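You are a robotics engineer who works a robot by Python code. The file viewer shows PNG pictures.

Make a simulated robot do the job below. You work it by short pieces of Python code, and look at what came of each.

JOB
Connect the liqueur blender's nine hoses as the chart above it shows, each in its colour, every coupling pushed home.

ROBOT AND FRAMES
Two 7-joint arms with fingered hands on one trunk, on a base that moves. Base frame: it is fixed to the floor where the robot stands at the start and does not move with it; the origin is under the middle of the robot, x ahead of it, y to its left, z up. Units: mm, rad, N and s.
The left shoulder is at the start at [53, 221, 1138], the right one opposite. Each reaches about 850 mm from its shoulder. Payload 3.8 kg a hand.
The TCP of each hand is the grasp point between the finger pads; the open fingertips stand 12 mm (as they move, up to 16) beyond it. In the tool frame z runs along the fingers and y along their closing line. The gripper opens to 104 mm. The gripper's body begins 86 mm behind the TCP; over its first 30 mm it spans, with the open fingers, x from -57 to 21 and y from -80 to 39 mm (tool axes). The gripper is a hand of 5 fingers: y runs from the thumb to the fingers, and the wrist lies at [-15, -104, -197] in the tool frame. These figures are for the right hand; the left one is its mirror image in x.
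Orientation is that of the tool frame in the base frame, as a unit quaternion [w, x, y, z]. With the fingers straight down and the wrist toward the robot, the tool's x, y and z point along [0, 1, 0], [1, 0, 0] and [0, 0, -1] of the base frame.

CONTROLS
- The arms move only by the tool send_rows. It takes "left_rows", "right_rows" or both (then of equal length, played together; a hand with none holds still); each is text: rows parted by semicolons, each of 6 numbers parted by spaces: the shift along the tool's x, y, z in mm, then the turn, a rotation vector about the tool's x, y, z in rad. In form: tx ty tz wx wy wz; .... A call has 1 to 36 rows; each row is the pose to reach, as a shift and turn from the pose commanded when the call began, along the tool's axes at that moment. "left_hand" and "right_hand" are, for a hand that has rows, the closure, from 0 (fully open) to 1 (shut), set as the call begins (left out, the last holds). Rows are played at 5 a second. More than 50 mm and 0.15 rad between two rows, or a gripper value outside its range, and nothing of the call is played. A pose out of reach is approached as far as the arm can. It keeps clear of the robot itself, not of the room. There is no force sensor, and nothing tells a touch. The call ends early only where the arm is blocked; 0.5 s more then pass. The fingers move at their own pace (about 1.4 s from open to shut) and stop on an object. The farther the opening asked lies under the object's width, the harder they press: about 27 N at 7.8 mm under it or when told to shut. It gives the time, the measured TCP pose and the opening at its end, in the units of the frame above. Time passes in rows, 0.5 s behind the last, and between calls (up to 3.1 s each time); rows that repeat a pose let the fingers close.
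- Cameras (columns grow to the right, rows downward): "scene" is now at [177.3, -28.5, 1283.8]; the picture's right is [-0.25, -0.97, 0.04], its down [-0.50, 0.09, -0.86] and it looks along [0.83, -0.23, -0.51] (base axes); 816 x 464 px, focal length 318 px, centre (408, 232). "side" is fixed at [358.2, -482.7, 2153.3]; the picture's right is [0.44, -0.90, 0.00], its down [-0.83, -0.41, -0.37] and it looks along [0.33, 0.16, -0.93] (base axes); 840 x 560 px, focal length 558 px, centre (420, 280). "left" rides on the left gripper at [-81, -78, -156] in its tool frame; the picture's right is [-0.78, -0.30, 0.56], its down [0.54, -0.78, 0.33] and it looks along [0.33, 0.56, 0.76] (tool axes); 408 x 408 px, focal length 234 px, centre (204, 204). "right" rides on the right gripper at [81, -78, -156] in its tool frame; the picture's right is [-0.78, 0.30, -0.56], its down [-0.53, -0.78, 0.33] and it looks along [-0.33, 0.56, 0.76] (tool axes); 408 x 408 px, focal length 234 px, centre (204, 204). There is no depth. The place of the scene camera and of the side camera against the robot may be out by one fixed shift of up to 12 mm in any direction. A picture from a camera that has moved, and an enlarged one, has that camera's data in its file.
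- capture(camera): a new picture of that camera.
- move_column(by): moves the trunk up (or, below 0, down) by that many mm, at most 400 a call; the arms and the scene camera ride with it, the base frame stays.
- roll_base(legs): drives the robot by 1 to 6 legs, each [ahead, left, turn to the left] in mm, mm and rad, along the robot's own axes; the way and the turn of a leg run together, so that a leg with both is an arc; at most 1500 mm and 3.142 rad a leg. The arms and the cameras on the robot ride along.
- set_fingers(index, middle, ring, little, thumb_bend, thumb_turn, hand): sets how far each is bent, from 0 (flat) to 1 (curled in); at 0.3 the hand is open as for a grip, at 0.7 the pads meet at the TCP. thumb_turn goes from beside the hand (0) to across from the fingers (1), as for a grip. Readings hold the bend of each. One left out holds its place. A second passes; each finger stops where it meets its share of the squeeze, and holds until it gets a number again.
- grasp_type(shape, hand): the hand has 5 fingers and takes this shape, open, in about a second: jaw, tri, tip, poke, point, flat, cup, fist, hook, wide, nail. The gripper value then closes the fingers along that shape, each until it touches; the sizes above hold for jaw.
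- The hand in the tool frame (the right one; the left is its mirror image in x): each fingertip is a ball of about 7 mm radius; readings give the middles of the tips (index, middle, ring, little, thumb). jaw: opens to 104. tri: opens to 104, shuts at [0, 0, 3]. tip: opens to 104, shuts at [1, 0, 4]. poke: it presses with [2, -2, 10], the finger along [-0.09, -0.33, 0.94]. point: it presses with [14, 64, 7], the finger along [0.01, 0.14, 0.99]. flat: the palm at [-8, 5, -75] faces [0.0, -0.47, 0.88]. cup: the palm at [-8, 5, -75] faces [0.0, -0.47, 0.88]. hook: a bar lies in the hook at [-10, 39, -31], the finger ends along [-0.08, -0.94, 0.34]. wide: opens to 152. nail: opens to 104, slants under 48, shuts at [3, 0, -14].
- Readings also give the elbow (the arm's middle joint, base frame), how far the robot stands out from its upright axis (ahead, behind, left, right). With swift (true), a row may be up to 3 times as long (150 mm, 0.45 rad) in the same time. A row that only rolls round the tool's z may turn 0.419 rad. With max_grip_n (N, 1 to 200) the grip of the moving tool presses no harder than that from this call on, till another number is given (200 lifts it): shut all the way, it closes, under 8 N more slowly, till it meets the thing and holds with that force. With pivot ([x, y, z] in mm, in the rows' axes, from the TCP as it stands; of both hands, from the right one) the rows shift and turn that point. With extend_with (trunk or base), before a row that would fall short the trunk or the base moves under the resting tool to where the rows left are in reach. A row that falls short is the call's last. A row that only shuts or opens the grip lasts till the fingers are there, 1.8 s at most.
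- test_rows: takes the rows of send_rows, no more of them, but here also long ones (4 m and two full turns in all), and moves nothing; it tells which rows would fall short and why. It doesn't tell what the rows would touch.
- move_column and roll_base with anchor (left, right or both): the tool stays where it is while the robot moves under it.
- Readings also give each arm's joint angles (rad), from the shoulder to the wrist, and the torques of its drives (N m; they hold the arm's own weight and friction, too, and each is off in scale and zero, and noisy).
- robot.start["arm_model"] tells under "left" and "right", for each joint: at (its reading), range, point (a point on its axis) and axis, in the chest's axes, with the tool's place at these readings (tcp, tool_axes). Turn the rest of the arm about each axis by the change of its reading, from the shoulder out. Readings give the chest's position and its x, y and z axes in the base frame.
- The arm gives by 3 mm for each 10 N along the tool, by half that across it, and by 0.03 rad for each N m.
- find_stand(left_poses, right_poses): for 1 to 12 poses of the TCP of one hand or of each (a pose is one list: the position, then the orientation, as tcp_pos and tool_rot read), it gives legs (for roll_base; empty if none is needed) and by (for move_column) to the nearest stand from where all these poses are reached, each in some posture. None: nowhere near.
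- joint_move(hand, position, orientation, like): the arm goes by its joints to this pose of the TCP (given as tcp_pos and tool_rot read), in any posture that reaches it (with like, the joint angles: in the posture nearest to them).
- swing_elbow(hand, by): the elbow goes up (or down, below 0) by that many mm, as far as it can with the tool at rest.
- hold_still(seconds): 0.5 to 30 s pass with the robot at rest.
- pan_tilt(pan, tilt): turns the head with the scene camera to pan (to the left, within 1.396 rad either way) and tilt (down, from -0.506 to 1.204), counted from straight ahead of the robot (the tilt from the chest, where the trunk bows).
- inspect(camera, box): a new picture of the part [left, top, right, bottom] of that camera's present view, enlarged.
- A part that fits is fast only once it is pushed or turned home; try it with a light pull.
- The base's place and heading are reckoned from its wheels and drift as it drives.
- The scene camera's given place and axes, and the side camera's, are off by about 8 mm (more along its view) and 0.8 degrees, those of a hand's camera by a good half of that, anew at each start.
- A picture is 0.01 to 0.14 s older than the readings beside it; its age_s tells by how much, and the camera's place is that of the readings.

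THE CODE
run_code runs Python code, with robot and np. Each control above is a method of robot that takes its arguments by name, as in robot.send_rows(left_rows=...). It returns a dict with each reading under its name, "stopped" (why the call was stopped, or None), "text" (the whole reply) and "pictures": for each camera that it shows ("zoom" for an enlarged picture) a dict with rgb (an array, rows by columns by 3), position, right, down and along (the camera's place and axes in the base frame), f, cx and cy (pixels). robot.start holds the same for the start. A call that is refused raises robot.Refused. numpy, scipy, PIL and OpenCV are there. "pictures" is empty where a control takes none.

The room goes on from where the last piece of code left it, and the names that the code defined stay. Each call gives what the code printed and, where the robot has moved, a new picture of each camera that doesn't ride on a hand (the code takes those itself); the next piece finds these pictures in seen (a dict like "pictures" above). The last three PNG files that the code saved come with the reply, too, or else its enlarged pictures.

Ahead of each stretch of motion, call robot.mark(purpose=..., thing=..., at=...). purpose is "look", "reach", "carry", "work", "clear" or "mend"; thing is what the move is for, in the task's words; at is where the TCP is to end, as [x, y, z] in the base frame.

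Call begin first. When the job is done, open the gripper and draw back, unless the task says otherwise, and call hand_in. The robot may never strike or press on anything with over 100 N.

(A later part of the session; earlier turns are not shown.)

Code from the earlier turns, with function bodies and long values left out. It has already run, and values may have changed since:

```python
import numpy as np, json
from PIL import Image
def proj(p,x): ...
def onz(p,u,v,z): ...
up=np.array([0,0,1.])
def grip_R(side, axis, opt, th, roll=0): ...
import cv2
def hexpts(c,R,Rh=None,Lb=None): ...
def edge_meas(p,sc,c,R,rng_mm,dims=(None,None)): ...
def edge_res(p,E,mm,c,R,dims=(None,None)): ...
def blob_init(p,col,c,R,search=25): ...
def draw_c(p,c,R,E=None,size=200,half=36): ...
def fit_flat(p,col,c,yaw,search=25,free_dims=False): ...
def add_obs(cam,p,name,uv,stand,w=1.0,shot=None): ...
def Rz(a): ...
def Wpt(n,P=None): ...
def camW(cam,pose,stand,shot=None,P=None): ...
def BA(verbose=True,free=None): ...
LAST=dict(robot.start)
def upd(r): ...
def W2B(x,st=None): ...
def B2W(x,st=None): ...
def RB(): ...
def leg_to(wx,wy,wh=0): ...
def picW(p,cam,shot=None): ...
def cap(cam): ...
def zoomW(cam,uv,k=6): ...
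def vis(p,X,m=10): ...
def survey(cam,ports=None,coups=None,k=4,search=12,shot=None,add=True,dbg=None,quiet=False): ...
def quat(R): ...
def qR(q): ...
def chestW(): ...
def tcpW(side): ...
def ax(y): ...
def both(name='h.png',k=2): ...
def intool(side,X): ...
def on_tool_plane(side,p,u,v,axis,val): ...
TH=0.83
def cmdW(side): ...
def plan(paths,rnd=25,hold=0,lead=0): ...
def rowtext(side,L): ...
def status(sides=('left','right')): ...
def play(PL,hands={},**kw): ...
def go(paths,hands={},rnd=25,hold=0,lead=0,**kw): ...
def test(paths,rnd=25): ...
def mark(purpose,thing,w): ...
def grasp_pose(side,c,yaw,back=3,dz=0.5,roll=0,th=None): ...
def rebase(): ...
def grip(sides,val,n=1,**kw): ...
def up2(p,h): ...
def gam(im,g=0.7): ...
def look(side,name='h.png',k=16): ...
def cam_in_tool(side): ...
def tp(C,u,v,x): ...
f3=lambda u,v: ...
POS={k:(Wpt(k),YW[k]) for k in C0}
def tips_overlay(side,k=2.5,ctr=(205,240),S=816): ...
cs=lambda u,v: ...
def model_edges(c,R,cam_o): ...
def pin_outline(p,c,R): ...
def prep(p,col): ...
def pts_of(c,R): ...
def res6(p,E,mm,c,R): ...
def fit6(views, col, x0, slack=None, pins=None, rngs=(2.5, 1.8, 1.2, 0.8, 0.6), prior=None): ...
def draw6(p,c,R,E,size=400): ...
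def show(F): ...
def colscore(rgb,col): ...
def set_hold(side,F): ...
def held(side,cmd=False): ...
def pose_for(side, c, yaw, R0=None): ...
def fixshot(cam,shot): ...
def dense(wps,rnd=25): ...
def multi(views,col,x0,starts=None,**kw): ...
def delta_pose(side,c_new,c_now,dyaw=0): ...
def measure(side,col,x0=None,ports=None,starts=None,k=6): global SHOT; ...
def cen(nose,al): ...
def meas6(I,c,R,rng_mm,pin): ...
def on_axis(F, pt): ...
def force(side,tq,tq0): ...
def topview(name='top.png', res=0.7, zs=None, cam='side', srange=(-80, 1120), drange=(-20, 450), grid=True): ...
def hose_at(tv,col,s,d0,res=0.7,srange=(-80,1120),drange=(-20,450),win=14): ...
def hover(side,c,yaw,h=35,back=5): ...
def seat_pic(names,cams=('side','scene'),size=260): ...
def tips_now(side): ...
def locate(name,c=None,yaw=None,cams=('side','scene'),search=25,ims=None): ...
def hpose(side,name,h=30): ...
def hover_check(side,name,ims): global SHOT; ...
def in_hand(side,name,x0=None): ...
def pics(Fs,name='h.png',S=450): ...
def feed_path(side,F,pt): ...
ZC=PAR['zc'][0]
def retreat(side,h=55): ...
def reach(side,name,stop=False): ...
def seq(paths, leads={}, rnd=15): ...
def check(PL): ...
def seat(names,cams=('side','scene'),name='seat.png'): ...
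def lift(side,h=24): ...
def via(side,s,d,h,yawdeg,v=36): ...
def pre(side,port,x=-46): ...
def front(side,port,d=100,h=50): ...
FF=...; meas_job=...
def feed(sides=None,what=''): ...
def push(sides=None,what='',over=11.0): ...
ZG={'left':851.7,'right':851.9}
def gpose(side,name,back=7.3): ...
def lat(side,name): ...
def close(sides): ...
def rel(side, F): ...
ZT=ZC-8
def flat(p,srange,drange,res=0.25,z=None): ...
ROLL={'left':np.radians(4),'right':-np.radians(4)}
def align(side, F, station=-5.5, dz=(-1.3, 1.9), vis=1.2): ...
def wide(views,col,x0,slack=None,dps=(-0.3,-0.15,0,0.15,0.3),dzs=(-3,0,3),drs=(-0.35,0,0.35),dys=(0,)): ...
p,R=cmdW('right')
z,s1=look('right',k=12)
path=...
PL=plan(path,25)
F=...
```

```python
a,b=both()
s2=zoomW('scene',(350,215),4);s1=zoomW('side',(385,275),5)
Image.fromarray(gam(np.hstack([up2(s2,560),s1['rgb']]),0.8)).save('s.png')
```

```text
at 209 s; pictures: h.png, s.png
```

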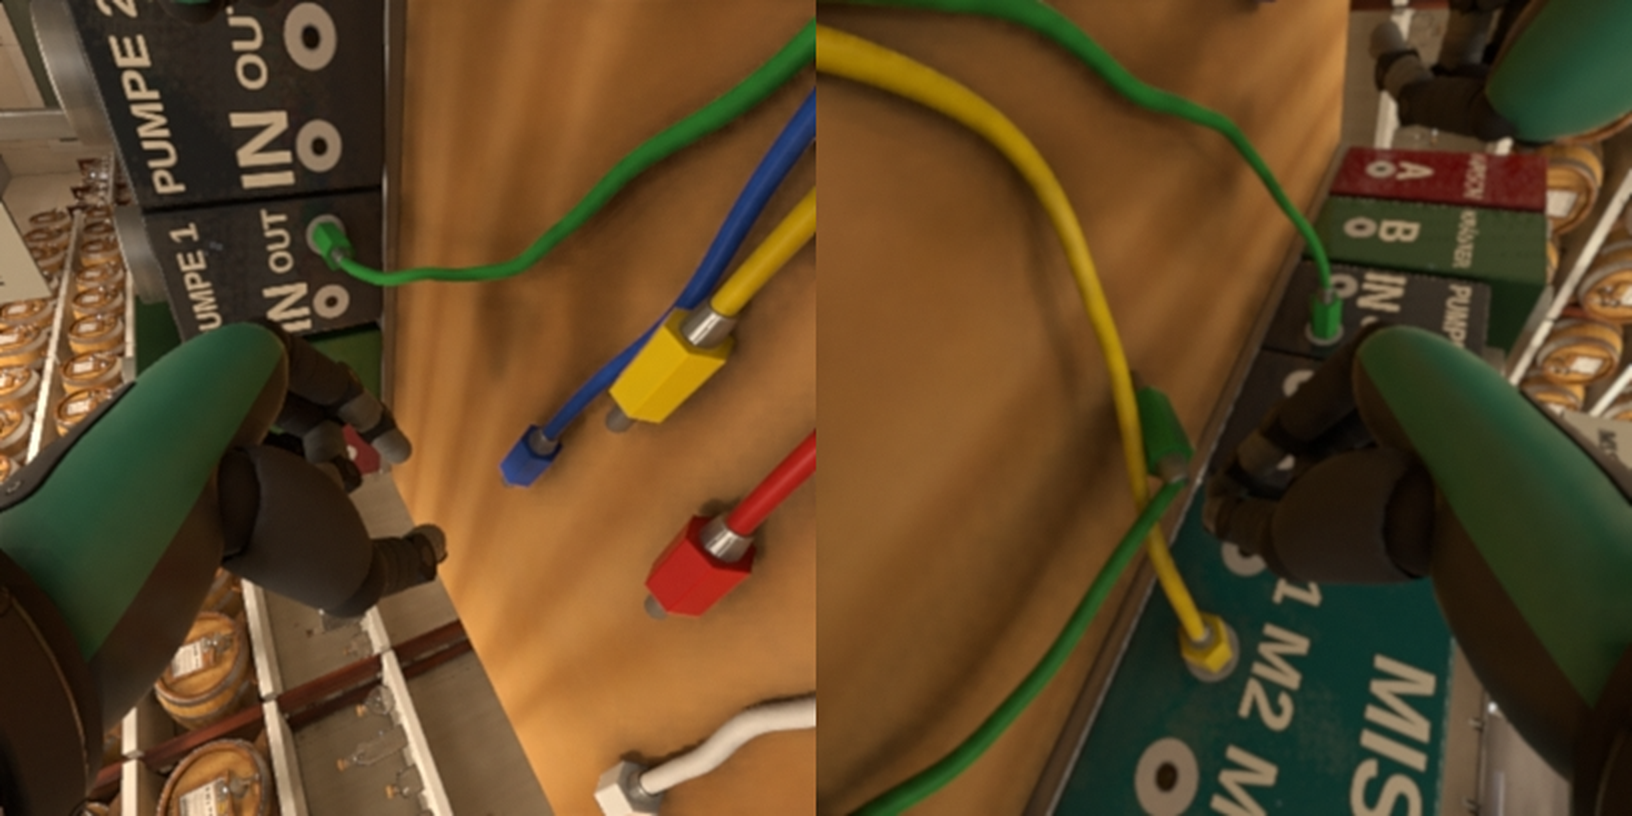

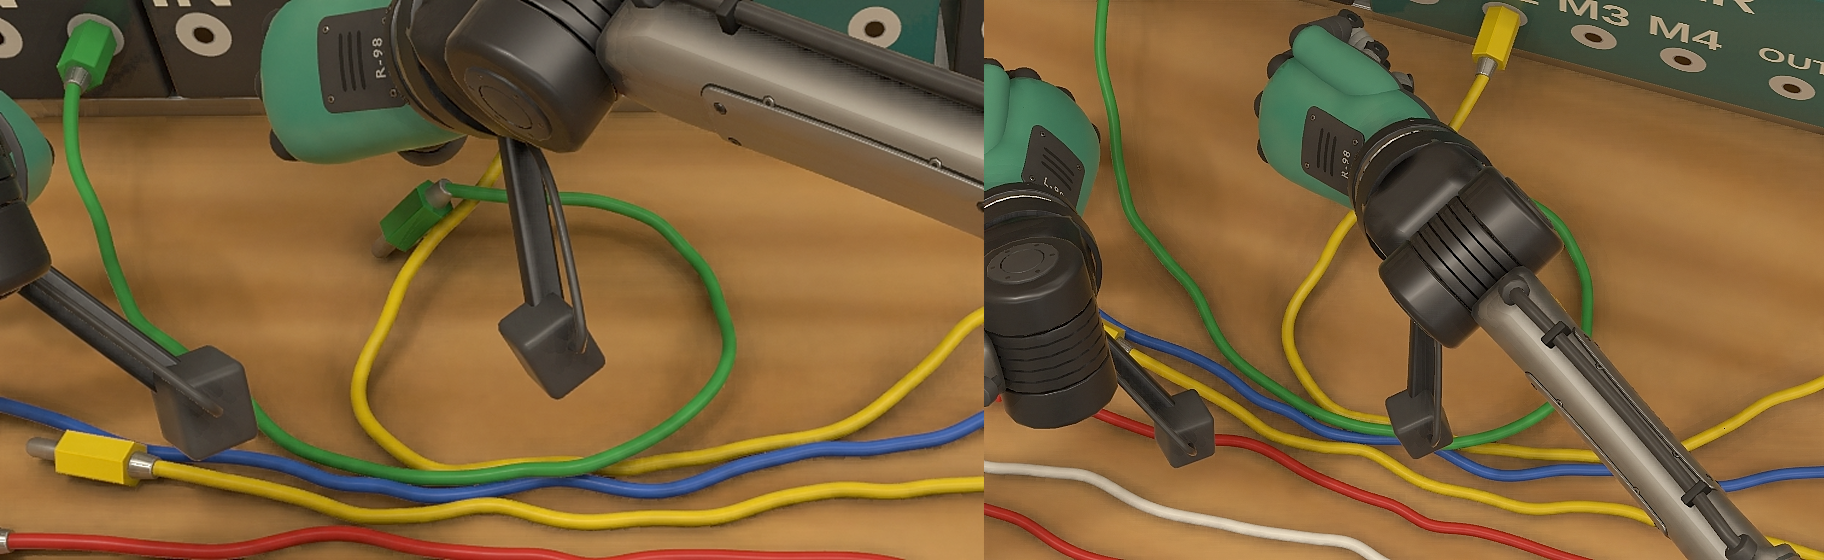

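```python
k_=464/560
poly=(np.array([(1180,480),(1130,545),(1075,630),(1020,700),(960,760),(870,812)])-[816,0])/2
def dpoly(u,poly):
    A=poly[:-1];B=poly[1:];t=np.clip(((u-A)*(B-A)).sum(1)/((B-A)**2).sum(1),0,1);return np.linalg.norm(A+t[:,None]*(B-A)-u,axis=1).min()
HP=[]
for u,v in[(447,188),(500,195),(580,198),(610,203),(640,213)]:
    zs=np.arange(ZT,ZT+70,0.25);X=[onz(s2,u*k_,v*k_,zz) for zz in zs];d=[dpoly(proj(b,x),poly) for x in X];i=int(np.argmin(d));HP.append(X[i]);print(X[i],round(X[i][2]-ZT,1),round(d[i],2))
print('pin tip',onz(s2,378*k_,252*k_,ZT+3))
polyY=(np.array([(1195,630),(1155,545),(1132,440),(1120,380),(1095,290),(1060,205),(1000,125),(920,75)])-[816,0])/2
for u,v in[(495,170),(450,215),(410,270),(380,330),(358,390)]:
    zs=np.arange(ZT,ZT+70,0.25);X=[onz(s2,u*k_,v*k_,zz) for zz in zs];d=[dpoly(proj(b,x),polyY) for x in X];i=int(np.argmin(d));print('yellow',X[i],round(X[i][2]-ZT,1),round(d[i],2))
for u,v in[(690,255),(720,300),(728,340),(700,400)]: print('green further',onz(s2,u*k_,v*k_,ZT+6))
```

```text
[ -91.1 -377.4  880.4] 39.5 0.08
[ -89.5 -398.6  874.7] 33.8 0.05
[ -82.9 -431.1  866.4] 25.5 0.03
[ -82.7 -443.7  863.2] 22.3 0.06
[ -84.9 -456.4  859.2] 18.2 0.09
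pin tip [ -91.9 -341.4  843.9]
yellow [ -76.3 -395.4  876.9] 36.0 0.06
yellow [ -90.9 -376.   864.7] 23.8 0.01
yellow [-118.6 -362.1  859.7] 18.7 0.08
yellow [-150.1 -354.1  857.2] 16.2 0.07
yellow [-173.7 -347.2  847.7] 6.8 0.0
green further [ -98.6 -477.9  846.9]
green further [-125.5 -491.2  846.9]
green further [-148.2 -494.8  846.9]
green further [-180.1 -483.9  846.9]
at 209 s; pictures: none, as the robot has not moved
```

```python
hc=np.array([-83.5,-428,867.2]);RL=grip_R('left',ax(np.radians(92)),'B',TH,0);qL=hc-RL@np.array([0,0,3.5])-up*0.8
p,R=cmdW('right');wait=(np.array([-150,-765,925.]),grip_R('right',ax(np.radians(-70)),'B',TH,0))
PR=plan({'right':[(p+[-30,-30,50],R,30),(*wait,42)]},20)['right']
PLf=[cmdW('left')]*7+plan({'left':[(qL+[-15,40,50],RL,36),(qL+up*28,RL,20),(qL,RL,10)]},12)['left']
n=max(len(PR),len(PLf));PL={'left':PLf+[PLf[-1]]*(n-len(PLf)),'right':PR+[PR[-1]]*(n-len(PR))}
if check(PL):
    mark('mend','first green hose, to lay its right coupling flat',qL)
    r=play(PL,{'left':1-26/104,'right':1-30/104})
    z,im=tips_overlay('left',k=3);s1=zoomW('side',proj(cap('side'),hc),8);Image.fromarray(np.hstack([cv2.resize(im,(560,560)),gam(s1['rgb'])])).save('h.png')
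```

```text
20 rows: every row is in reach
rows 20 clock 213.5
left W [ -83.7 -431.2  867.9] err [-0.3 -0.6 -0.9] mrad [-0.5  1.1  1. ] w 27.1 q [1.23, -0.05, -1.45, 0.83, 0.18, -1.59, 0.73] elb [-404. -336. 1086.]
right W [-147.6 -764.6  924.2] err [ 2.4  0.4 -0.8] mrad [ 2.8 -0.1  2.8] w 32.0 q [0.88, 0.8, -1.06, 1.92, 0.08, -1.45, 0.33] elb [-504. -927. 1056.]
at 214 s; pictures: scene, side, h.png
```

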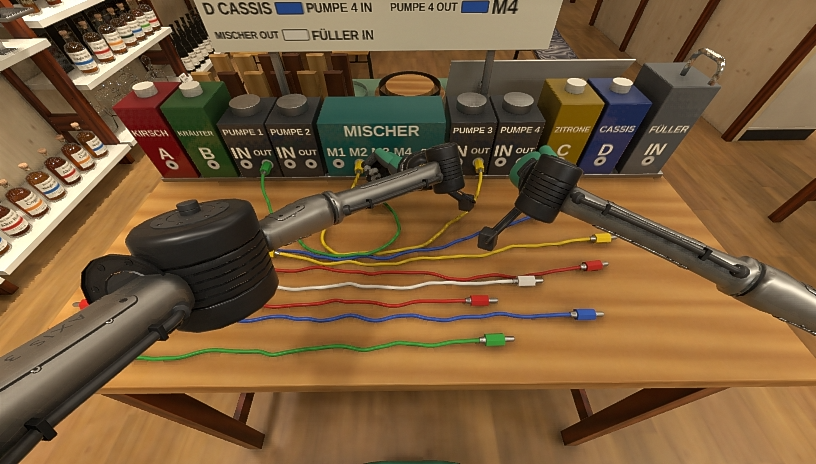

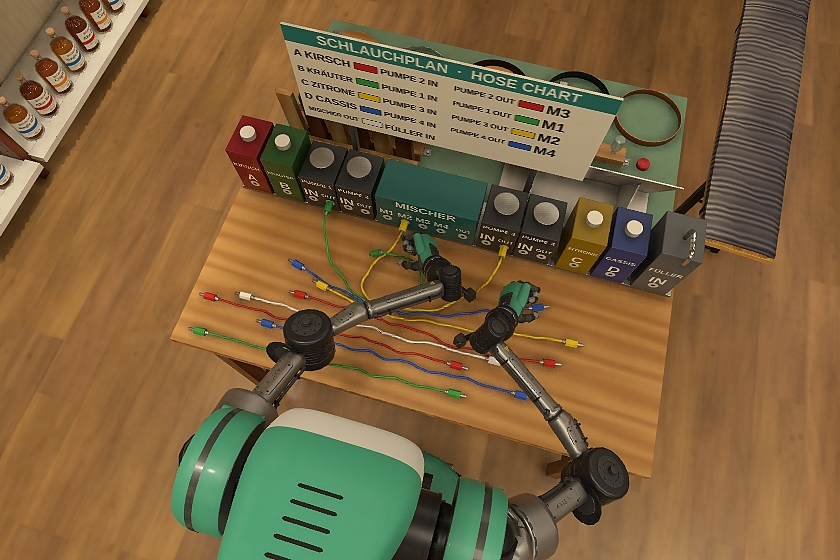

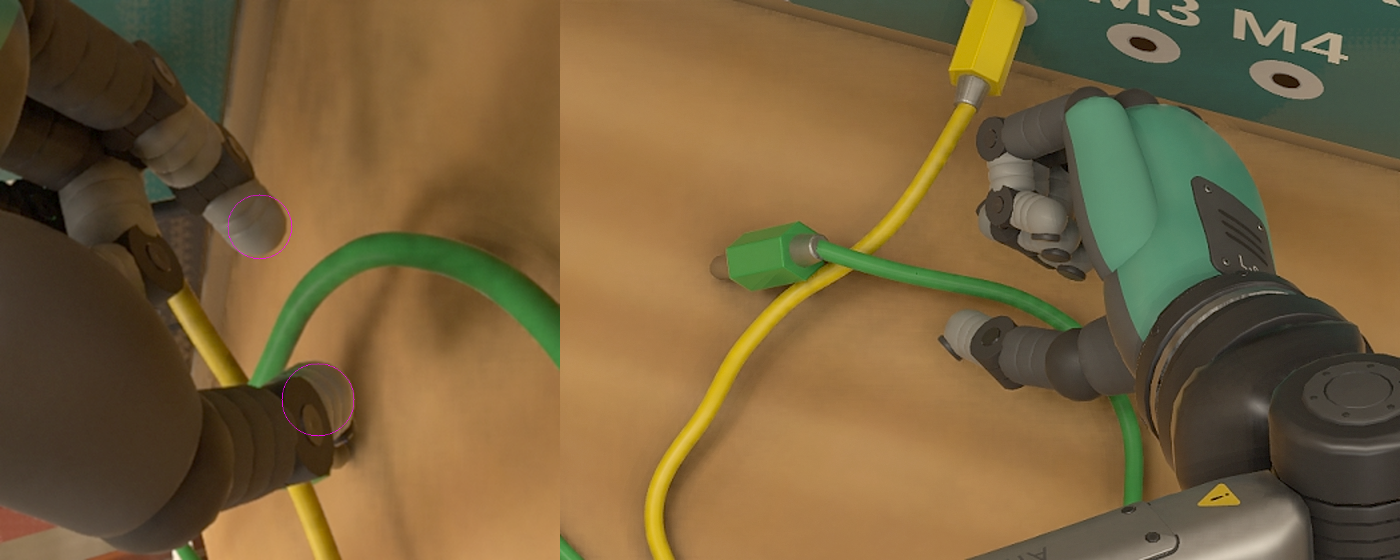

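```python
r=grip(['left'],1.0,n=9,max_grip_n=7);print(LAST['left_fingertips'])
Rq=lambda a:grip_R('left',ax(np.radians(a)),'B',TH,0)
path={'left':[(np.array([-90,-438,950.]),Rq(88),16),(np.array([-100,-505,945.]),Rq(72),18),(np.array([-115,-530,880.]),Rq(65),16),(np.array([-130,-555,854.]),Rq(62),10)]}
PL=plan(path,12)
if check(PL):
    mark('mend','first green hose, to lay its right coupling flat',path['left'][-1][0]);r=play(PL);print(LAST['left_fingertips'])
    z,im=tips_overlay('left',k=3);s1=zoomW('side',proj(cap('side'),np.array([-100,-490,850])),6);Image.fromarray(np.hstack([cv2.resize(im,(560,560)),gam(s1['rgb'])])).save('h.png')
```

```text
rows 9 clock 216.6
left W [ -83.8 -431.   868.1] err [-0.4 -0.4 -0.7] mrad [-0.5  1.1  1. ] w 0.3 q [1.23, -0.05, -1.45, 0.84, 0.18, -1.59, 0.73] elb [-404. -336. 1086.]
[[-0.5, 7.0, 4.7], [8.7, -3.3, -58.0], [25.5, -4.9, -64.7], [37.2, -5.3, -70.5], [0.2, -8.6, 4.6]]
19 rows: left hand would fall short: row 14, 15, 16, 17, 18, 19 (row 14: the arm would meet the other arm; short by 9.0 mm and 0.017 rad; another posture of the arm reaches the last pose; with extend_with the robot looks for a place from which the rows are in reach)
at 217 s; pictures: scene, side
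```

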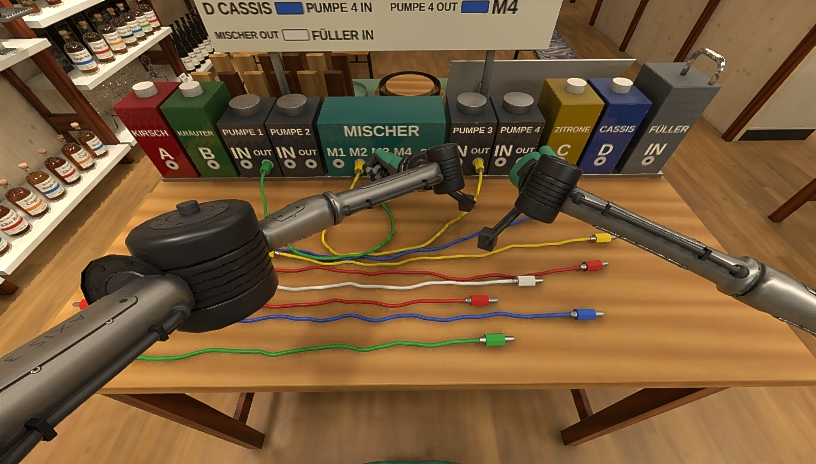

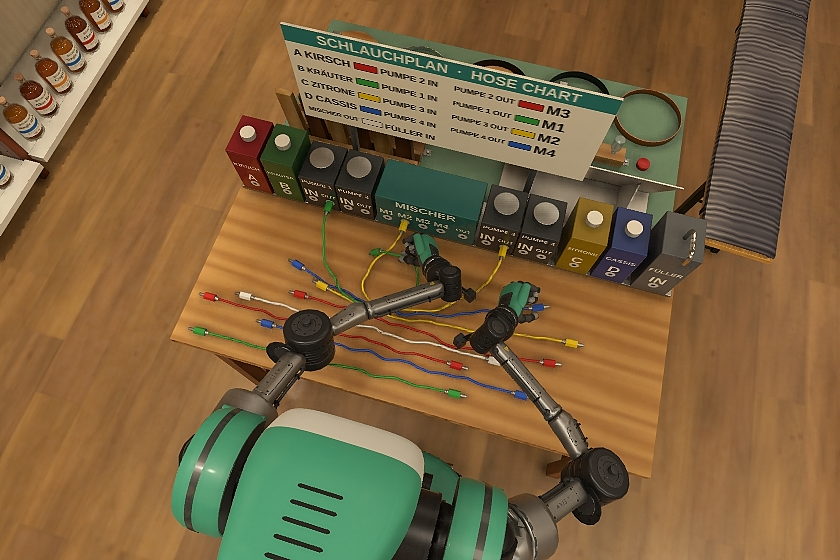

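```python
PL=plan(path,12);n=len(PL['left'])
PR=plan({'right':[(np.array([-150,-900,935.]),cmdW('right')[1],20)]},10)['right'];PL['right']=PR+[PR[-1]]*(n-len(PR))
if check(PL):
    mark('mend','first green hose, to lay its right coupling flat',path['left'][-1][0]);r=play(PL);print(LAST['left_fingertips'])
    z,im=tips_overlay('left',k=3);s1=zoomW('side',proj(cap('side'),np.array([-100,-490,850])),6);Image.fromarray(np.hstack([cv2.resize(im,(560,560)),gam(s1['rgb'])])).save('h.png')
```

```text
19 rows: every row is in reach
rows 19 clock 220.9
left W [-128.7 -552.7  853.8] err [ 1.3  2.3 -0.2] mrad [0.3 1.1 3.7] w 0.3 q [1.18, -0.02, -1.58, 1.18, 0.12, -1.45, 0.64] elb [-410. -330. 1070.]
right W [-147.9 -899.6  934.7] err [ 2.1  0.4 -0.3] mrad [ 2.8 -0.1  2.8] w 32.0 q [0.79, 1.15, -0.93, 1.93, 0.25, -1.14, 0.28] elb [-566. -988. 1107.]
[[-0.5, 7.0, 4.7], [8.7, -3.3, -58.0], [24.1, -3.6, -65.8], [37.2, -5.3, -70.5], [0.2, -8.6, 4.6]]
at 221 s; pictures: scene, side, h.png
```

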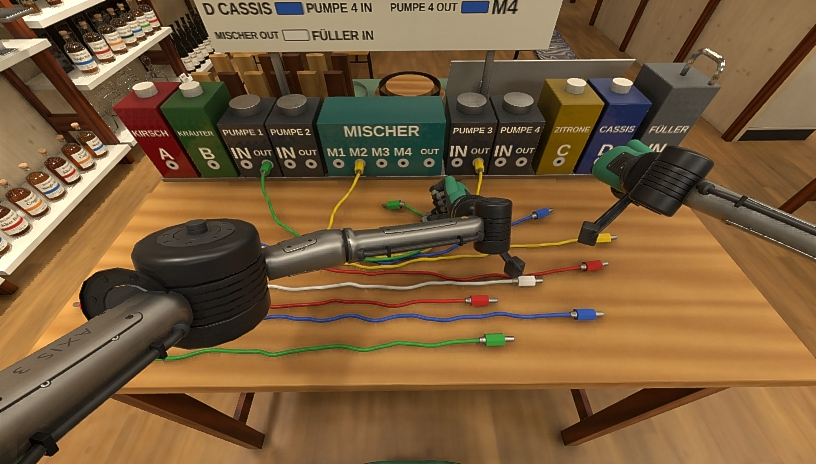

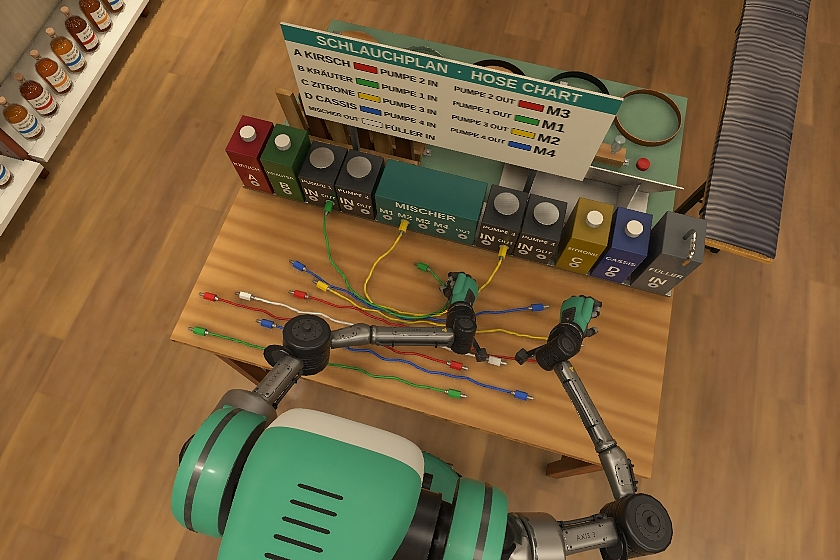

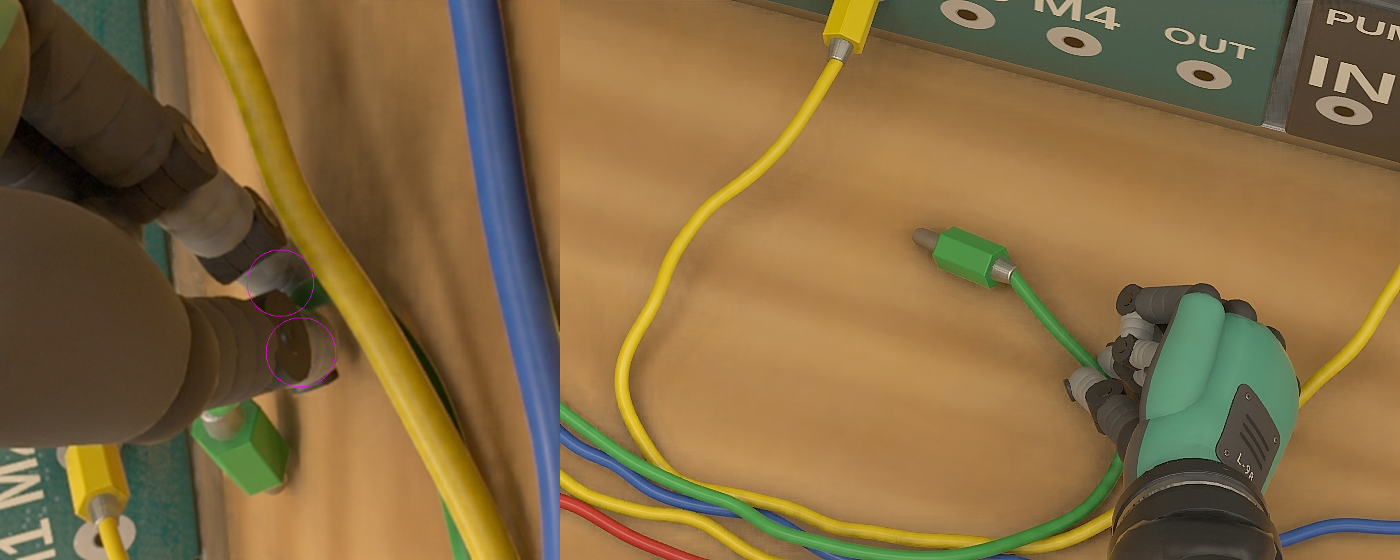

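```python
p,R=cmdW('left');mark('mend','first green hose, right coupling',p+[15,30,42])
r=go({'left':[(p+up*28,R,12),(p+[15,30,42],R,15)]},{'left':1-30/104},lead=3,rnd=6)
s1=zoomW('side',proj(cap('side'),np.array([-100,-490,850])),8);a=cap('left');Image.fromarray(np.hstack([gam(up2(a,560)),gam(s1['rgb'])])).save('h.png')
ims=[];locate('g1R',[-88,-487,ZC],np.radians(80),ims=ims,search=45);Image.fromarray(np.hstack(ims)).save('c.png')
```

```text
rows 9 clock 223.8
left W [-114.6 -525.4  895.8] err [ 0.4 -0.4 -0.2] mrad [-0.1  0.   6.3] w 31.0 q [1.25, 0.09, -1.54, 1.32, 0.17, -1.48, 0.58] elb [-399. -296. 1086.]
g1R side [ -82.7 -501.3  848.9] 109.0 [29]
g1R scene [-119.8 -462.3  848.9] 102.3 [24]
  NOT SURE g1R
at 224 s; pictures: scene, side, h.png, c.png
```

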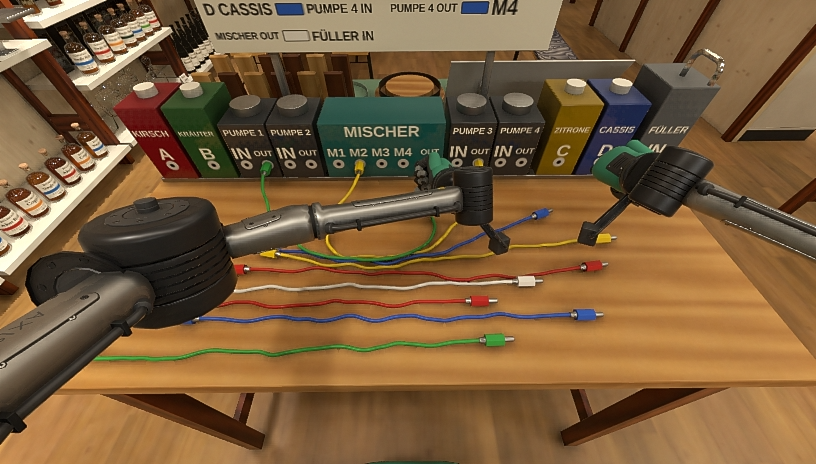

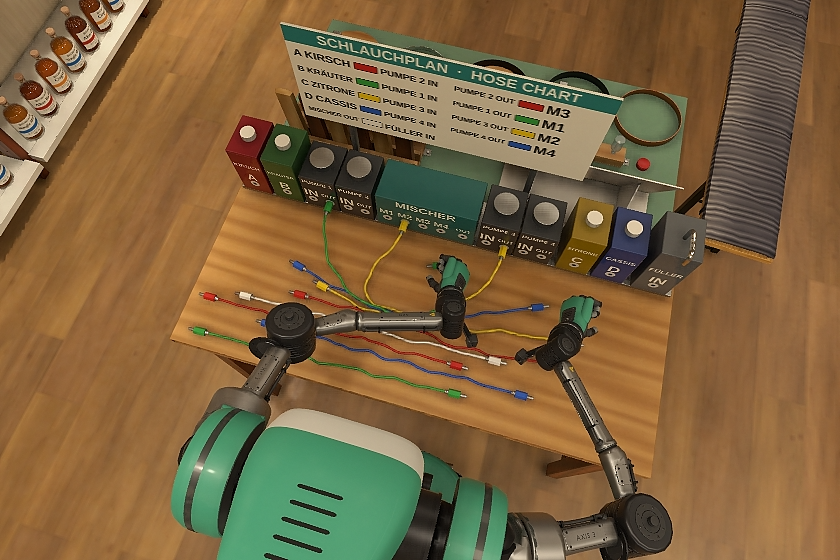

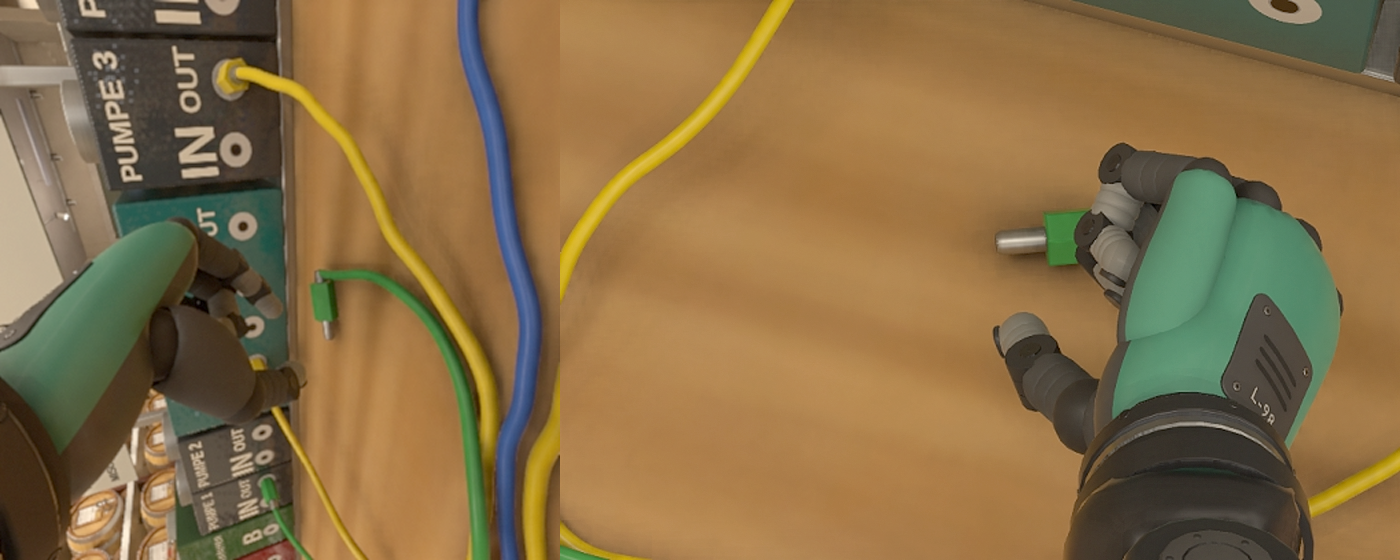

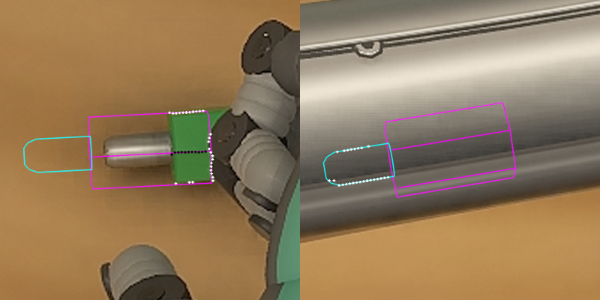

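```python
import inspect as _i
names=['go','plan','play','seq','check','grip','close','cmdW','tcpW','mark','upd','locate','hover_check','gpose','hpose','reach','retreat','lat','align','in_hand','rel','set_hold','held','pose_for','lift','via','front','pre','meas_job','feed','feed_path','push','measure','on_axis','force','fit6','multi','wide','show','pics','look','both','tips_overlay','cap','zoomW','topview','flat','hose_at','seat','survey','BA','fixshot','leg_to','grip_R']
ok=0
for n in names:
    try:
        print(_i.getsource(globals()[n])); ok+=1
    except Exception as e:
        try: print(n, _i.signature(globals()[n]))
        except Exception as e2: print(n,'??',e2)
print(ok)
print(ROLL,ZG,TH,POS)
```

```text
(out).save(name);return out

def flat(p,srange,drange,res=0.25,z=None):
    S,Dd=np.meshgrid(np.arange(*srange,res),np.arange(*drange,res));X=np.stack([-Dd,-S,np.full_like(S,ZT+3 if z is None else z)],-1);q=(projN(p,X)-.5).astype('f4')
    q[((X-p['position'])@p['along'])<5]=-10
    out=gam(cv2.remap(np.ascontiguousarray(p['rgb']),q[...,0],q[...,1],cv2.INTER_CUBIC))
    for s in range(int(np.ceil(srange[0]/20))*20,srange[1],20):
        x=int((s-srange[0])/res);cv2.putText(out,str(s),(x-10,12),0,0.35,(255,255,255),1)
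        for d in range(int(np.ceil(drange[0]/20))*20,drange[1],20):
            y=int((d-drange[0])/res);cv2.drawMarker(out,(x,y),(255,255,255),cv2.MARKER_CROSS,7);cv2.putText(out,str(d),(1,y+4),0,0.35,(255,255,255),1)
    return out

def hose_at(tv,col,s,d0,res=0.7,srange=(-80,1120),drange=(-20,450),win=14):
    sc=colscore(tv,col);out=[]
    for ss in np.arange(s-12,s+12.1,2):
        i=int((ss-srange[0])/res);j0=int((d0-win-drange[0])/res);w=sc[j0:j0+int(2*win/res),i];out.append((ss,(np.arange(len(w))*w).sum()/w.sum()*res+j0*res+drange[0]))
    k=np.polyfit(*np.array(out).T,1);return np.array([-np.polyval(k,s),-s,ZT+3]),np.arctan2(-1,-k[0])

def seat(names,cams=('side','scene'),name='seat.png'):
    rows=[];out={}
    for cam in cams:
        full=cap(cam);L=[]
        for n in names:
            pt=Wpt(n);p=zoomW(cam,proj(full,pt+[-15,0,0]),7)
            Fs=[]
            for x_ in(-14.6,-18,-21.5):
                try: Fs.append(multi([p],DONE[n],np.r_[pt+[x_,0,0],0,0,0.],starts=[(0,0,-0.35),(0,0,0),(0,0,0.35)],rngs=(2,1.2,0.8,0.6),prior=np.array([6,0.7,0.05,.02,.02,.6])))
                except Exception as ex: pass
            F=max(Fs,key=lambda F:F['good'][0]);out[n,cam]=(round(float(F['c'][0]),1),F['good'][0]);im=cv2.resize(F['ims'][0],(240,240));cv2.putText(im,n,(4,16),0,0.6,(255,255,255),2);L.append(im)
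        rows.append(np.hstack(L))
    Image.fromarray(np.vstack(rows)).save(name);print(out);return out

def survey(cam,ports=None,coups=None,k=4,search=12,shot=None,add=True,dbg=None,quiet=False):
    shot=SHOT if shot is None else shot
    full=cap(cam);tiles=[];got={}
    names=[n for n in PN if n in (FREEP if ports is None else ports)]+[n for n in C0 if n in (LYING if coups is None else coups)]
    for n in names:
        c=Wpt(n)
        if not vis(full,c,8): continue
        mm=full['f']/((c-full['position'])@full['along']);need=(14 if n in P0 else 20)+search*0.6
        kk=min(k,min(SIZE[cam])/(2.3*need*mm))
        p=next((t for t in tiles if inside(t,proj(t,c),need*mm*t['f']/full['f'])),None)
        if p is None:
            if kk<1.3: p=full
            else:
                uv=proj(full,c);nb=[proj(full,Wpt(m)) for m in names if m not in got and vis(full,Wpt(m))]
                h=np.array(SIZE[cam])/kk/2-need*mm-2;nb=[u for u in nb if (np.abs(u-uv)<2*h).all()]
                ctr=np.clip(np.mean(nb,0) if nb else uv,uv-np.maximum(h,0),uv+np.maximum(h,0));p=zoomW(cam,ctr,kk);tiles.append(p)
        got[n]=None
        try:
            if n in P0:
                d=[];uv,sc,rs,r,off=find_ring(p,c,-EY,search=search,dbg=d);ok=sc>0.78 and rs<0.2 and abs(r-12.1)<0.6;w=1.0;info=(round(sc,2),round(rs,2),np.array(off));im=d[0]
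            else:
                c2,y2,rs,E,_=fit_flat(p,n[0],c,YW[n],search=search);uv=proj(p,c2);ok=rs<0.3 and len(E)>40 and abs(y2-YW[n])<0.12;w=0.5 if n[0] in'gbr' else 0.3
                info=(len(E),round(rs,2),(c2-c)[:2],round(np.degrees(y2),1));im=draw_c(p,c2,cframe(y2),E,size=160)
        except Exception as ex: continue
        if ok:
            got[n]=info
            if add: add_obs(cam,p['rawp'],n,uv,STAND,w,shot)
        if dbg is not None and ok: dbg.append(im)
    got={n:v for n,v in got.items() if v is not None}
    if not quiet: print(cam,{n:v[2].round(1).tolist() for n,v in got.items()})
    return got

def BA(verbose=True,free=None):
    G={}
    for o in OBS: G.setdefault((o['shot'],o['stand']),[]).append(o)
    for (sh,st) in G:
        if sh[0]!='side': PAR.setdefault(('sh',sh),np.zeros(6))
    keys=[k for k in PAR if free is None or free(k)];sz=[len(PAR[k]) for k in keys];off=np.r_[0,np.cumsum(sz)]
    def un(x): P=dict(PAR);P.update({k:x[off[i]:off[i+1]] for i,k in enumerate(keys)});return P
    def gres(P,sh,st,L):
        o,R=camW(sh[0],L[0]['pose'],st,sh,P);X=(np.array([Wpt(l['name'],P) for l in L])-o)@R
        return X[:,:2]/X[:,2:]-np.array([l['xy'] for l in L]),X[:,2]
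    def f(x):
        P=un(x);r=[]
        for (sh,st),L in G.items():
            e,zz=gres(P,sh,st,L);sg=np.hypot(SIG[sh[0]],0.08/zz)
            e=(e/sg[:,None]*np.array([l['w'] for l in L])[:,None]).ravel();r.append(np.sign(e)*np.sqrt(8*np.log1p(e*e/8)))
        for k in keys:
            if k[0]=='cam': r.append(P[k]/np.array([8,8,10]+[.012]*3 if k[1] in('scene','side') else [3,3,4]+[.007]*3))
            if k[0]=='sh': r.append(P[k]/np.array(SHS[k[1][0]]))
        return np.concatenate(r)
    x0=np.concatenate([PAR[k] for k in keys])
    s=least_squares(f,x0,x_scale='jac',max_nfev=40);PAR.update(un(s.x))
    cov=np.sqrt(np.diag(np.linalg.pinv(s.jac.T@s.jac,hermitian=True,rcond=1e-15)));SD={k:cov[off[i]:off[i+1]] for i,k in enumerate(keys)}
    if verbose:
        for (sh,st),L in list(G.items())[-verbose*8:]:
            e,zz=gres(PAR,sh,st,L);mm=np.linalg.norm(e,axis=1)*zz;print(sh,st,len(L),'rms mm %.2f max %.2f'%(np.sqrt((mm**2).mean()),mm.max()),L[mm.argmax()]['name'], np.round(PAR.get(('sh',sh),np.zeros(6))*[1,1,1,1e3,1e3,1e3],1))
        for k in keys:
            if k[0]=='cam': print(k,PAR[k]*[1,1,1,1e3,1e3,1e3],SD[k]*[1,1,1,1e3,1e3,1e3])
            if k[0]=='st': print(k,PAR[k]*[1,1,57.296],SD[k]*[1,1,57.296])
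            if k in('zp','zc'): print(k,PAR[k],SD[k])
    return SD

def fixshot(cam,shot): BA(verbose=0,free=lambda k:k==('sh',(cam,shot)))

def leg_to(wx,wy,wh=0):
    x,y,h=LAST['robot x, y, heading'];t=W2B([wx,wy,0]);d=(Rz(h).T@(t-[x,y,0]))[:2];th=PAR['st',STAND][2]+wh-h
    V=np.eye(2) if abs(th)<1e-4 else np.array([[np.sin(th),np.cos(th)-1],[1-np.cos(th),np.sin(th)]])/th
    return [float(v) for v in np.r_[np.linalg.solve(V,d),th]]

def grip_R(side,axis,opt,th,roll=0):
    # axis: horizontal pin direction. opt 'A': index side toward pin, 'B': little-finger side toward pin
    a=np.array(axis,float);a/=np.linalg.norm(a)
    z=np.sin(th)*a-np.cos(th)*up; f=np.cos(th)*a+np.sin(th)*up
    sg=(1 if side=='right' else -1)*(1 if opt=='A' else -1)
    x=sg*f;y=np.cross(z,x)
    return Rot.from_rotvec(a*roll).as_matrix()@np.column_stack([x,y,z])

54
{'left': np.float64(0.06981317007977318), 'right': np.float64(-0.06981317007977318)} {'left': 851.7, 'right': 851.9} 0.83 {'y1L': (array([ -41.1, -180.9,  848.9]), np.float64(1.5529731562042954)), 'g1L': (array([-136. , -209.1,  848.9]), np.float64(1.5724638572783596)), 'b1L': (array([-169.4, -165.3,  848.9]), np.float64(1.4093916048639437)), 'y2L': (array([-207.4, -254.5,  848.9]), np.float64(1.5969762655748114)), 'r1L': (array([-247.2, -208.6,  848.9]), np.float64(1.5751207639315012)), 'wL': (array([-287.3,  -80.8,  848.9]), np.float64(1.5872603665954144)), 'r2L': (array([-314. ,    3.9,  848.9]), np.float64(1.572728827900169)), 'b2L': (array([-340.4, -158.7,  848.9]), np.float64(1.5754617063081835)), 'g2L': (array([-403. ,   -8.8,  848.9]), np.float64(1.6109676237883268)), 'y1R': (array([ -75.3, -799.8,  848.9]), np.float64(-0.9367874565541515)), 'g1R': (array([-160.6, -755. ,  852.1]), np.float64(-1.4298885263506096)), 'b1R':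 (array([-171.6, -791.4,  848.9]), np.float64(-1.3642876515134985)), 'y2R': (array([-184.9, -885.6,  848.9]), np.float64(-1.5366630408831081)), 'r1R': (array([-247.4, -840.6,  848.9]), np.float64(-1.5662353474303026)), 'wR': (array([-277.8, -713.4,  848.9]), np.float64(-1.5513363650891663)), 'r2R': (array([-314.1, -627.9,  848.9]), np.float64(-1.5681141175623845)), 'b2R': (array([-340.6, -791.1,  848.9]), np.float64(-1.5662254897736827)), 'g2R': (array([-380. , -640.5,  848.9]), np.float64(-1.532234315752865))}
at 224 s; pictures: none, as the robot has not moved
```

```python
tv=topview()
```

```text
at 224 s; pictures: top.png
```

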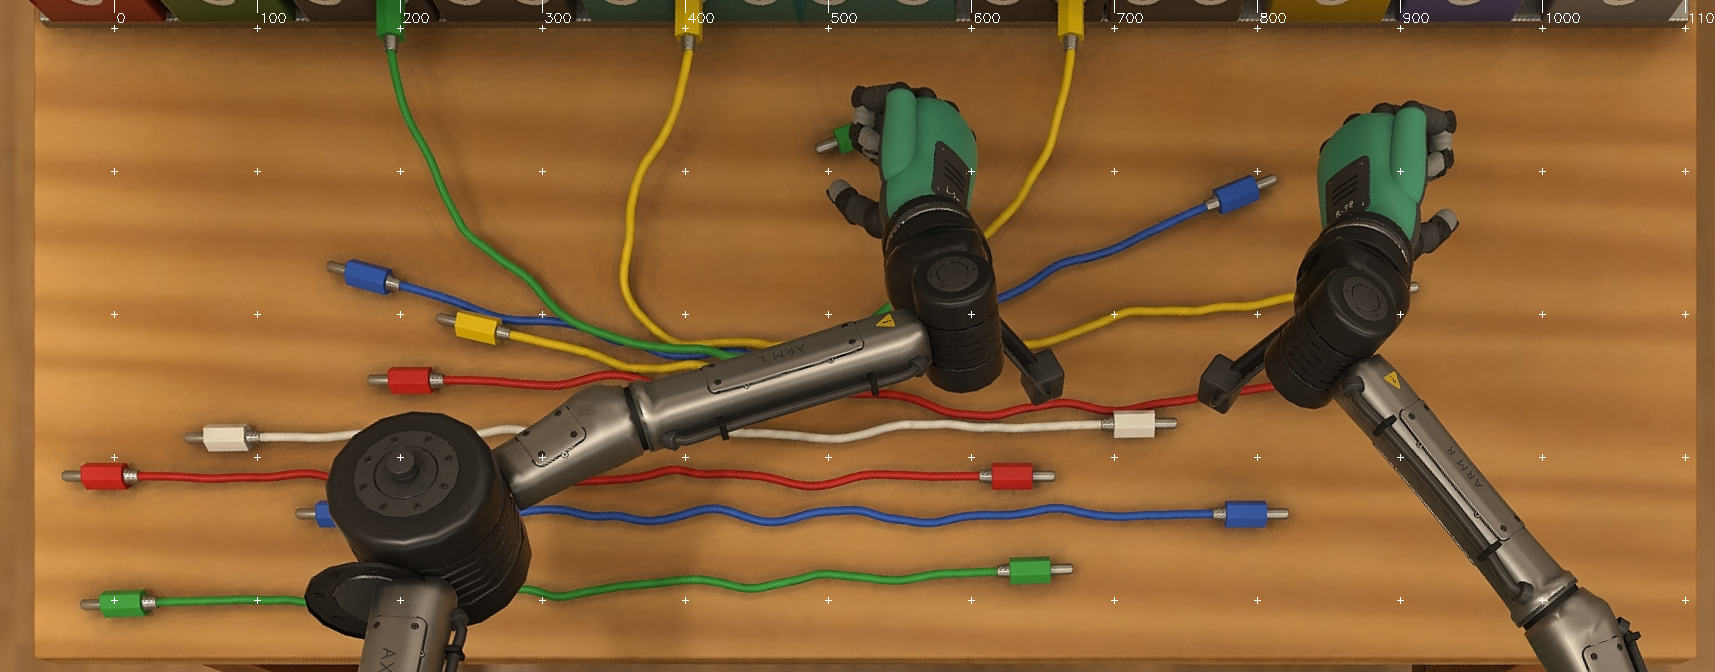

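```python
POS['g1R']=(np.array([-80,-516.,ZC]),np.radians(107))
ims=[];F=hover_check('left','g1R',ims);show(F)
a=cap('left');Image.fromarray(np.hstack([cv2.resize(gam(a['rgb']),(800,800)),cv2.resize(ims[0],(800,800))])).save('h.png')
print(cmdW('left'),tcpW('left'));print(LAST)
```

```text
ape': 'tip', 'left_bend': [0.57, 0.93, 0.95, 0.96, 0.58, 1.0], 'left_fingertips': [[-0.2, 21.1, 3.9], [9.7, -3.9, -47.9], [25.0, -7.8, -55.1], [36.8, -8.1, -62.9], [-0.1, -22.6, 2.1]], 'left_joint angles': [1.246, 0.089, -1.539, 1.319, 0.169, -1.485, 0.576], 'left_joint torques': [11.55, -2.24, 8.7, 0.66, -1.27, -0.03, -0.24], 'left_elbow': [528.3, -125.2, 1085.5], 'right_tcp_pos': [876.8, -677.8, 934.6], 'right_tool_rot': [0.348, 0.459, 0.792, -0.201], 'right_width': 32.0, 'right_shape': 'tip', 'right_bend': [0.58, 0.93, 0.95, 0.96, 0.58, 1.0], 'right_fingertips': [[-0.5, 22.2, 4.4], [-8.8, -3.9, -46.7], [-25.0, -6.9, -54.3], [-36.6, -9.2, -60.6], [-0.2, -23.0, 2.7]], 'right_joint angles': [0.791, 1.15, -0.932, 1.925, 0.25, -1.143, 0.279], 'right_joint torques': [11.25, 5.1, 8.81, 2.91, -0.99, 0.28, -0.01], 'right_elbow': [479.5, -835.3, 1107.2], 'trunk travel left (down, up)': [-277.0, 180.0], 'robot x, y, heading': [263.7, -391.4, 0.168], 'stands out': [624.0, 382.0, 344.0, 554.0], 'chest position': [258.3, -391.1, 1206.2], 'chest axes': [[0.9826, 0.1648, -0.0856], [-0.1654, 0.9862, 0.0001], [0.0844, 0.014, 0.9963]], 'head pan, tilt': [0.002, 0.78], 'pictures': {'scene': {'position': array([ 177.3,  -28.5, 1283.8]), 'right': array([-0.2, -1. ,  0. ]), 'down': array([-0.5,  0.1, -0.9]), 'along': array([ 0.8, -0.2, -0.5]), 'f': 318.2, 'cx': 408.0, 'cy': 232.0, 'age_s': 0.126, 'rgb': array([[[255, 255, 241],
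        [255, 255, 232],
        [255, 252, 220],
        ...,
        [142, 115,  77],
        [148, 119,  82],
        [145, 116,  80]],

       [[ 88,  75,  48],
        [171, 157, 129],
        [242, 226, 197],
        ...,
        [153, 126,  88],
        [154, 126,  89],
        [156, 127,  90]],

       [[ 96,  76,  49],
        [ 95,  74,  47],
        [102,  80,  53],
        ...,
        [151, 123,  86],
        [153, 125,  87],
        [155, 126,  89]],

       ...,

       [[183, 128,  76],
        [183, 128,  75],
        [183, 128,  76],
        ...,
        [182, 133,  77],
        [186, 136,  79],
        [190, 139,  81]],

       [[183, 127,  74],
        [184, 128,  76],
        [183, 128,  75],
        ...,
        [186, 136,  81],
        [182, 132,  77],
        [185, 134,  78]],

       [[182, 127,  73],
        [183, 128,  75],
        [185, 130,  77],
        ...,
        [189, 138,  84],
        [185, 135,  81],
        [185, 134,  80]]], shape=(464, 816, 3), dtype=uint8)}, 'right': {'position': array([ 278.2, -205.7, 1469.9]), 'right': array([ 0.3, -0.8,  0.6]), 'down': array([-0.8, -0.5, -0.3]), 'along': array([ 0.6, -0.3, -0.8]), 'f': 234.1, 'cx': 204.0, 'cy': 204.0, 'age_s': 0.109, 'rgb': array([[[141,  97,  56],
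        [117,  68,  37],
        [ 96,  36,  17],
        ...,
        [ 53,  25,   7],
        [ 52,  26,  10],
        [ 50,  27,  15]],

       [[142,  99,  58],
        [121,  72,  40],
        [ 96,  37,  17],
        ...,
        [ 55,  27,   8],
        [ 54,  26,   9],
        [ 52,  24,  10]],

       [[146, 102,  61],
        [125,  76,  43],
        [100,  42,  21],
        ...,
        [ 52,  26,   7],
        [ 50,  22,   6],
        [ 53,  24,   9]],

       ...,

       [[106,  74,  44],
        [106,  73,  44],
        [107,  75,  46],
        ...,
        [ 20,  16,  11],
        [ 20,  16,  10],
        [ 20,  18,  11]],

       [[106,  73,  44],
        [107,  74,  45],
        [106,  74,  44],
        ...,
        [ 20,  17,  12],
        [ 20,  17,  11],
        [ 20,  18,  10]],

       [[106,  72,  43],
        [105,  72,  43],
        [106,  74,  44],
        ...,
        [ 20,  17,  12],
        [ 21,  18,  11],
        [ 19,  18,  10]]], shape=(408, 408, 3), dtype=uint8)}, 'left': {'position': array([ 478.4,  -55.3, 1542.3]), 'right': array([-0.3, -0.8, -0.6]), 'down': array([-0.8,  0.5, -0.3]), 'along': array([ 0.6,  0.3, -0.8]), 'f': 234.1, 'cx': 204.0, 'cy': 204.0, 'age_s': 0.104, 'rgb': array([[[128, 106,  84],
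        [ 86,  66,  44],
        [ 52,  31,   7],
        ...,
        [103,  93,  79],
        [ 56,  47,  37],
        [ 54,  47,  38]],

       [[127, 105,  82],
        [104,  82,  59],
        [ 77,  52,  27],
        ...,
        [ 73,  63,  51],
        [ 52,  44,  35],
        [ 54,  48,  39]],

       [[105,  78,  53],
        [120,  92,  67],
        [106,  75,  47],
        ...,
        [ 52,  43,  34],
        [ 50,  42,  35],
        [ 53,  47,  40]],

       ...,

       [[ 50,  56,  45],
        [ 24,  28,  20],
        [  4,   5,   0],
        ...,
        [ 61, 100,  73],
        [ 60,  98,  70],
        [ 61,  99,  70]],

       [[ 47,  54,  43],
        [ 28,  32,  23],
        [  8,   9,   3],
        ...,
        [ 59,  98,  71],
        [ 60,  99,  71],
        [ 60,  99,  71]],

       [[ 47,  53,  42],
        [ 30,  35,  25],
        [ 10,  11,   5],
        ...,
        [ 58,  97,  71],
        [ 59,  97,  70],
        [ 58,  97,  70]]], shape=(408, 408, 3), dtype=uint8)}, 'side': {'position': array([ 358.2, -482.7, 2153.3]), 'right': array([ 0.4, -0.9,  0. ]), 'down': array([-0.8, -0.4, -0.4]), 'along': array([ 0.3,  0.2, -0.9]), 'f': 557.9, 'cx': 420.0, 'cy': 280.0, 'age_s': 0.105, 'rgb': array([[[133, 105,  73],
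        [133, 106,  75],
        [132, 105,  74],
        ...,
        [116,  79,  39],
        [118,  81,  41],
        [120,  81,  41]],

       [[134, 107,  75],
        [132, 105,  73],
        [132, 106,  74],
        ...,
        [117,  79,  40],
        [118,  80,  41],
        [120,  80,  41]],

       [[137, 110,  78],
        [132, 106,  73],
        [131, 105,  73],
        ...,
        [117,  78,  41],
        [118,  79,  41],
        [118,  79,  41]],

       ...,

       [[106, 181, 137],
        [104, 179, 134],
        [106, 180, 135],
        ...,
        [148, 103,  63],
        [148, 104,  63],
        [148, 104,  63]],

       [[107, 181, 137],
        [106, 180, 136],
        [107, 181, 136],
        ...,
        [149, 104,  64],
        [146, 102,  62],
        [145, 102,  61]],

       [[107, 181, 137],
        [107, 181, 137],
        [106, 180, 136],
        ...,
        [150, 105,  64],
        [146, 102,  61],
        [149, 106,  65]]], shape=(560, 840, 3), dtype=uint8)}}, 'arm_model': {'left': {'at': [2.45271, -0.22358, -0.5606, 0.24243, 0.60266, -1.85424, 0.36198], 'range': [[-1.15192, 2.96706], [-0.40143, 2.56563], [-2.56563, 2.56563], [0.03491, 2.51327], [-2.86234, 2.86234], [-2.00713, 2.00713], [-3.00197, 3.00197]], 'point': [[39.7, 152.2, 0.2], [39.7, 221.2, 0.2], [94.0, 201.8, 66.2], [199.1, 141.2, 233.3], [269.2, 118.8, 313.8], [364.3, 43.1, 500.8], [403.7, 43.2, 462.4]], 'axis': [[0.0, -1.0, 0.0001], [-0.7722, 0.0001, 0.6354], [-0.6196, 0.2217, -0.753], [0.2912, -0.8259, -0.4828], [-0.4266, 0.3396, -0.8383], [-0.2455, -0.9355, -0.2541], [-0.7165, -0.0014, 0.6975]], 'slides': [False, False, False, False, False, False, False], 'tcp': [497.6, 28.4, 321.7], 'tool_axes': [[-0.0016, 1.0, 0.0004], [0.9883, 0.0015, 0.1525], [0.1525, 0.0007, -0.9883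]]}, 'right': {'at': [2.56092, 1.14389, -1.27077, 1.80729, -1.36607, 2.00992, -2.42025], 'range': [[-1.15192, 2.96706], [-0.40143, 2.56563], [-2.56563, 2.56563], [0.03491, 2.51327], [-2.86234, 2.86234], [-2.00713, 2.00713], [-3.00197, 3.00197]], 'point': [[39.7, -152.0, 0.2], [39.7, -221.0, 0.2], [59.6, -300.7, 30.6], [112.8, -475.1, 127.7], [138.8, -435.8, 226.0], [176.7, -302.4, 400.7], [216.1, -302.4, 362.3]], 'axis': [[0.0, -1.0, 0.0001], [0.8362, -0.0001, -0.5484], [0.227, -0.9102, 0.3463], [-0.9464, -0.1223, 0.2989], [0.1701, 0.5978, 0.7833], [-0.4612, 0.7508, -0.4728], [0.7159, 0.0, -0.6983]], 'slides': [False, False, False, False, False, False, False], 'tcp': [309.8, -287.4, 221.6], 'tool_axes': [[-0.0001, 1.0, -0.0001], [0.9885, 0.0001, 0.1515], [0.1515, -0.0001, -0.9885]]}}, 'the left hand was carried 26.0 mm aside': '', "left joints allow a turn about the tool's z of": [1.571, -1.047], "right joints allow a turn about the tool's z of": [3.491, -3.491]}
at 224 s; pictures: h.png
```

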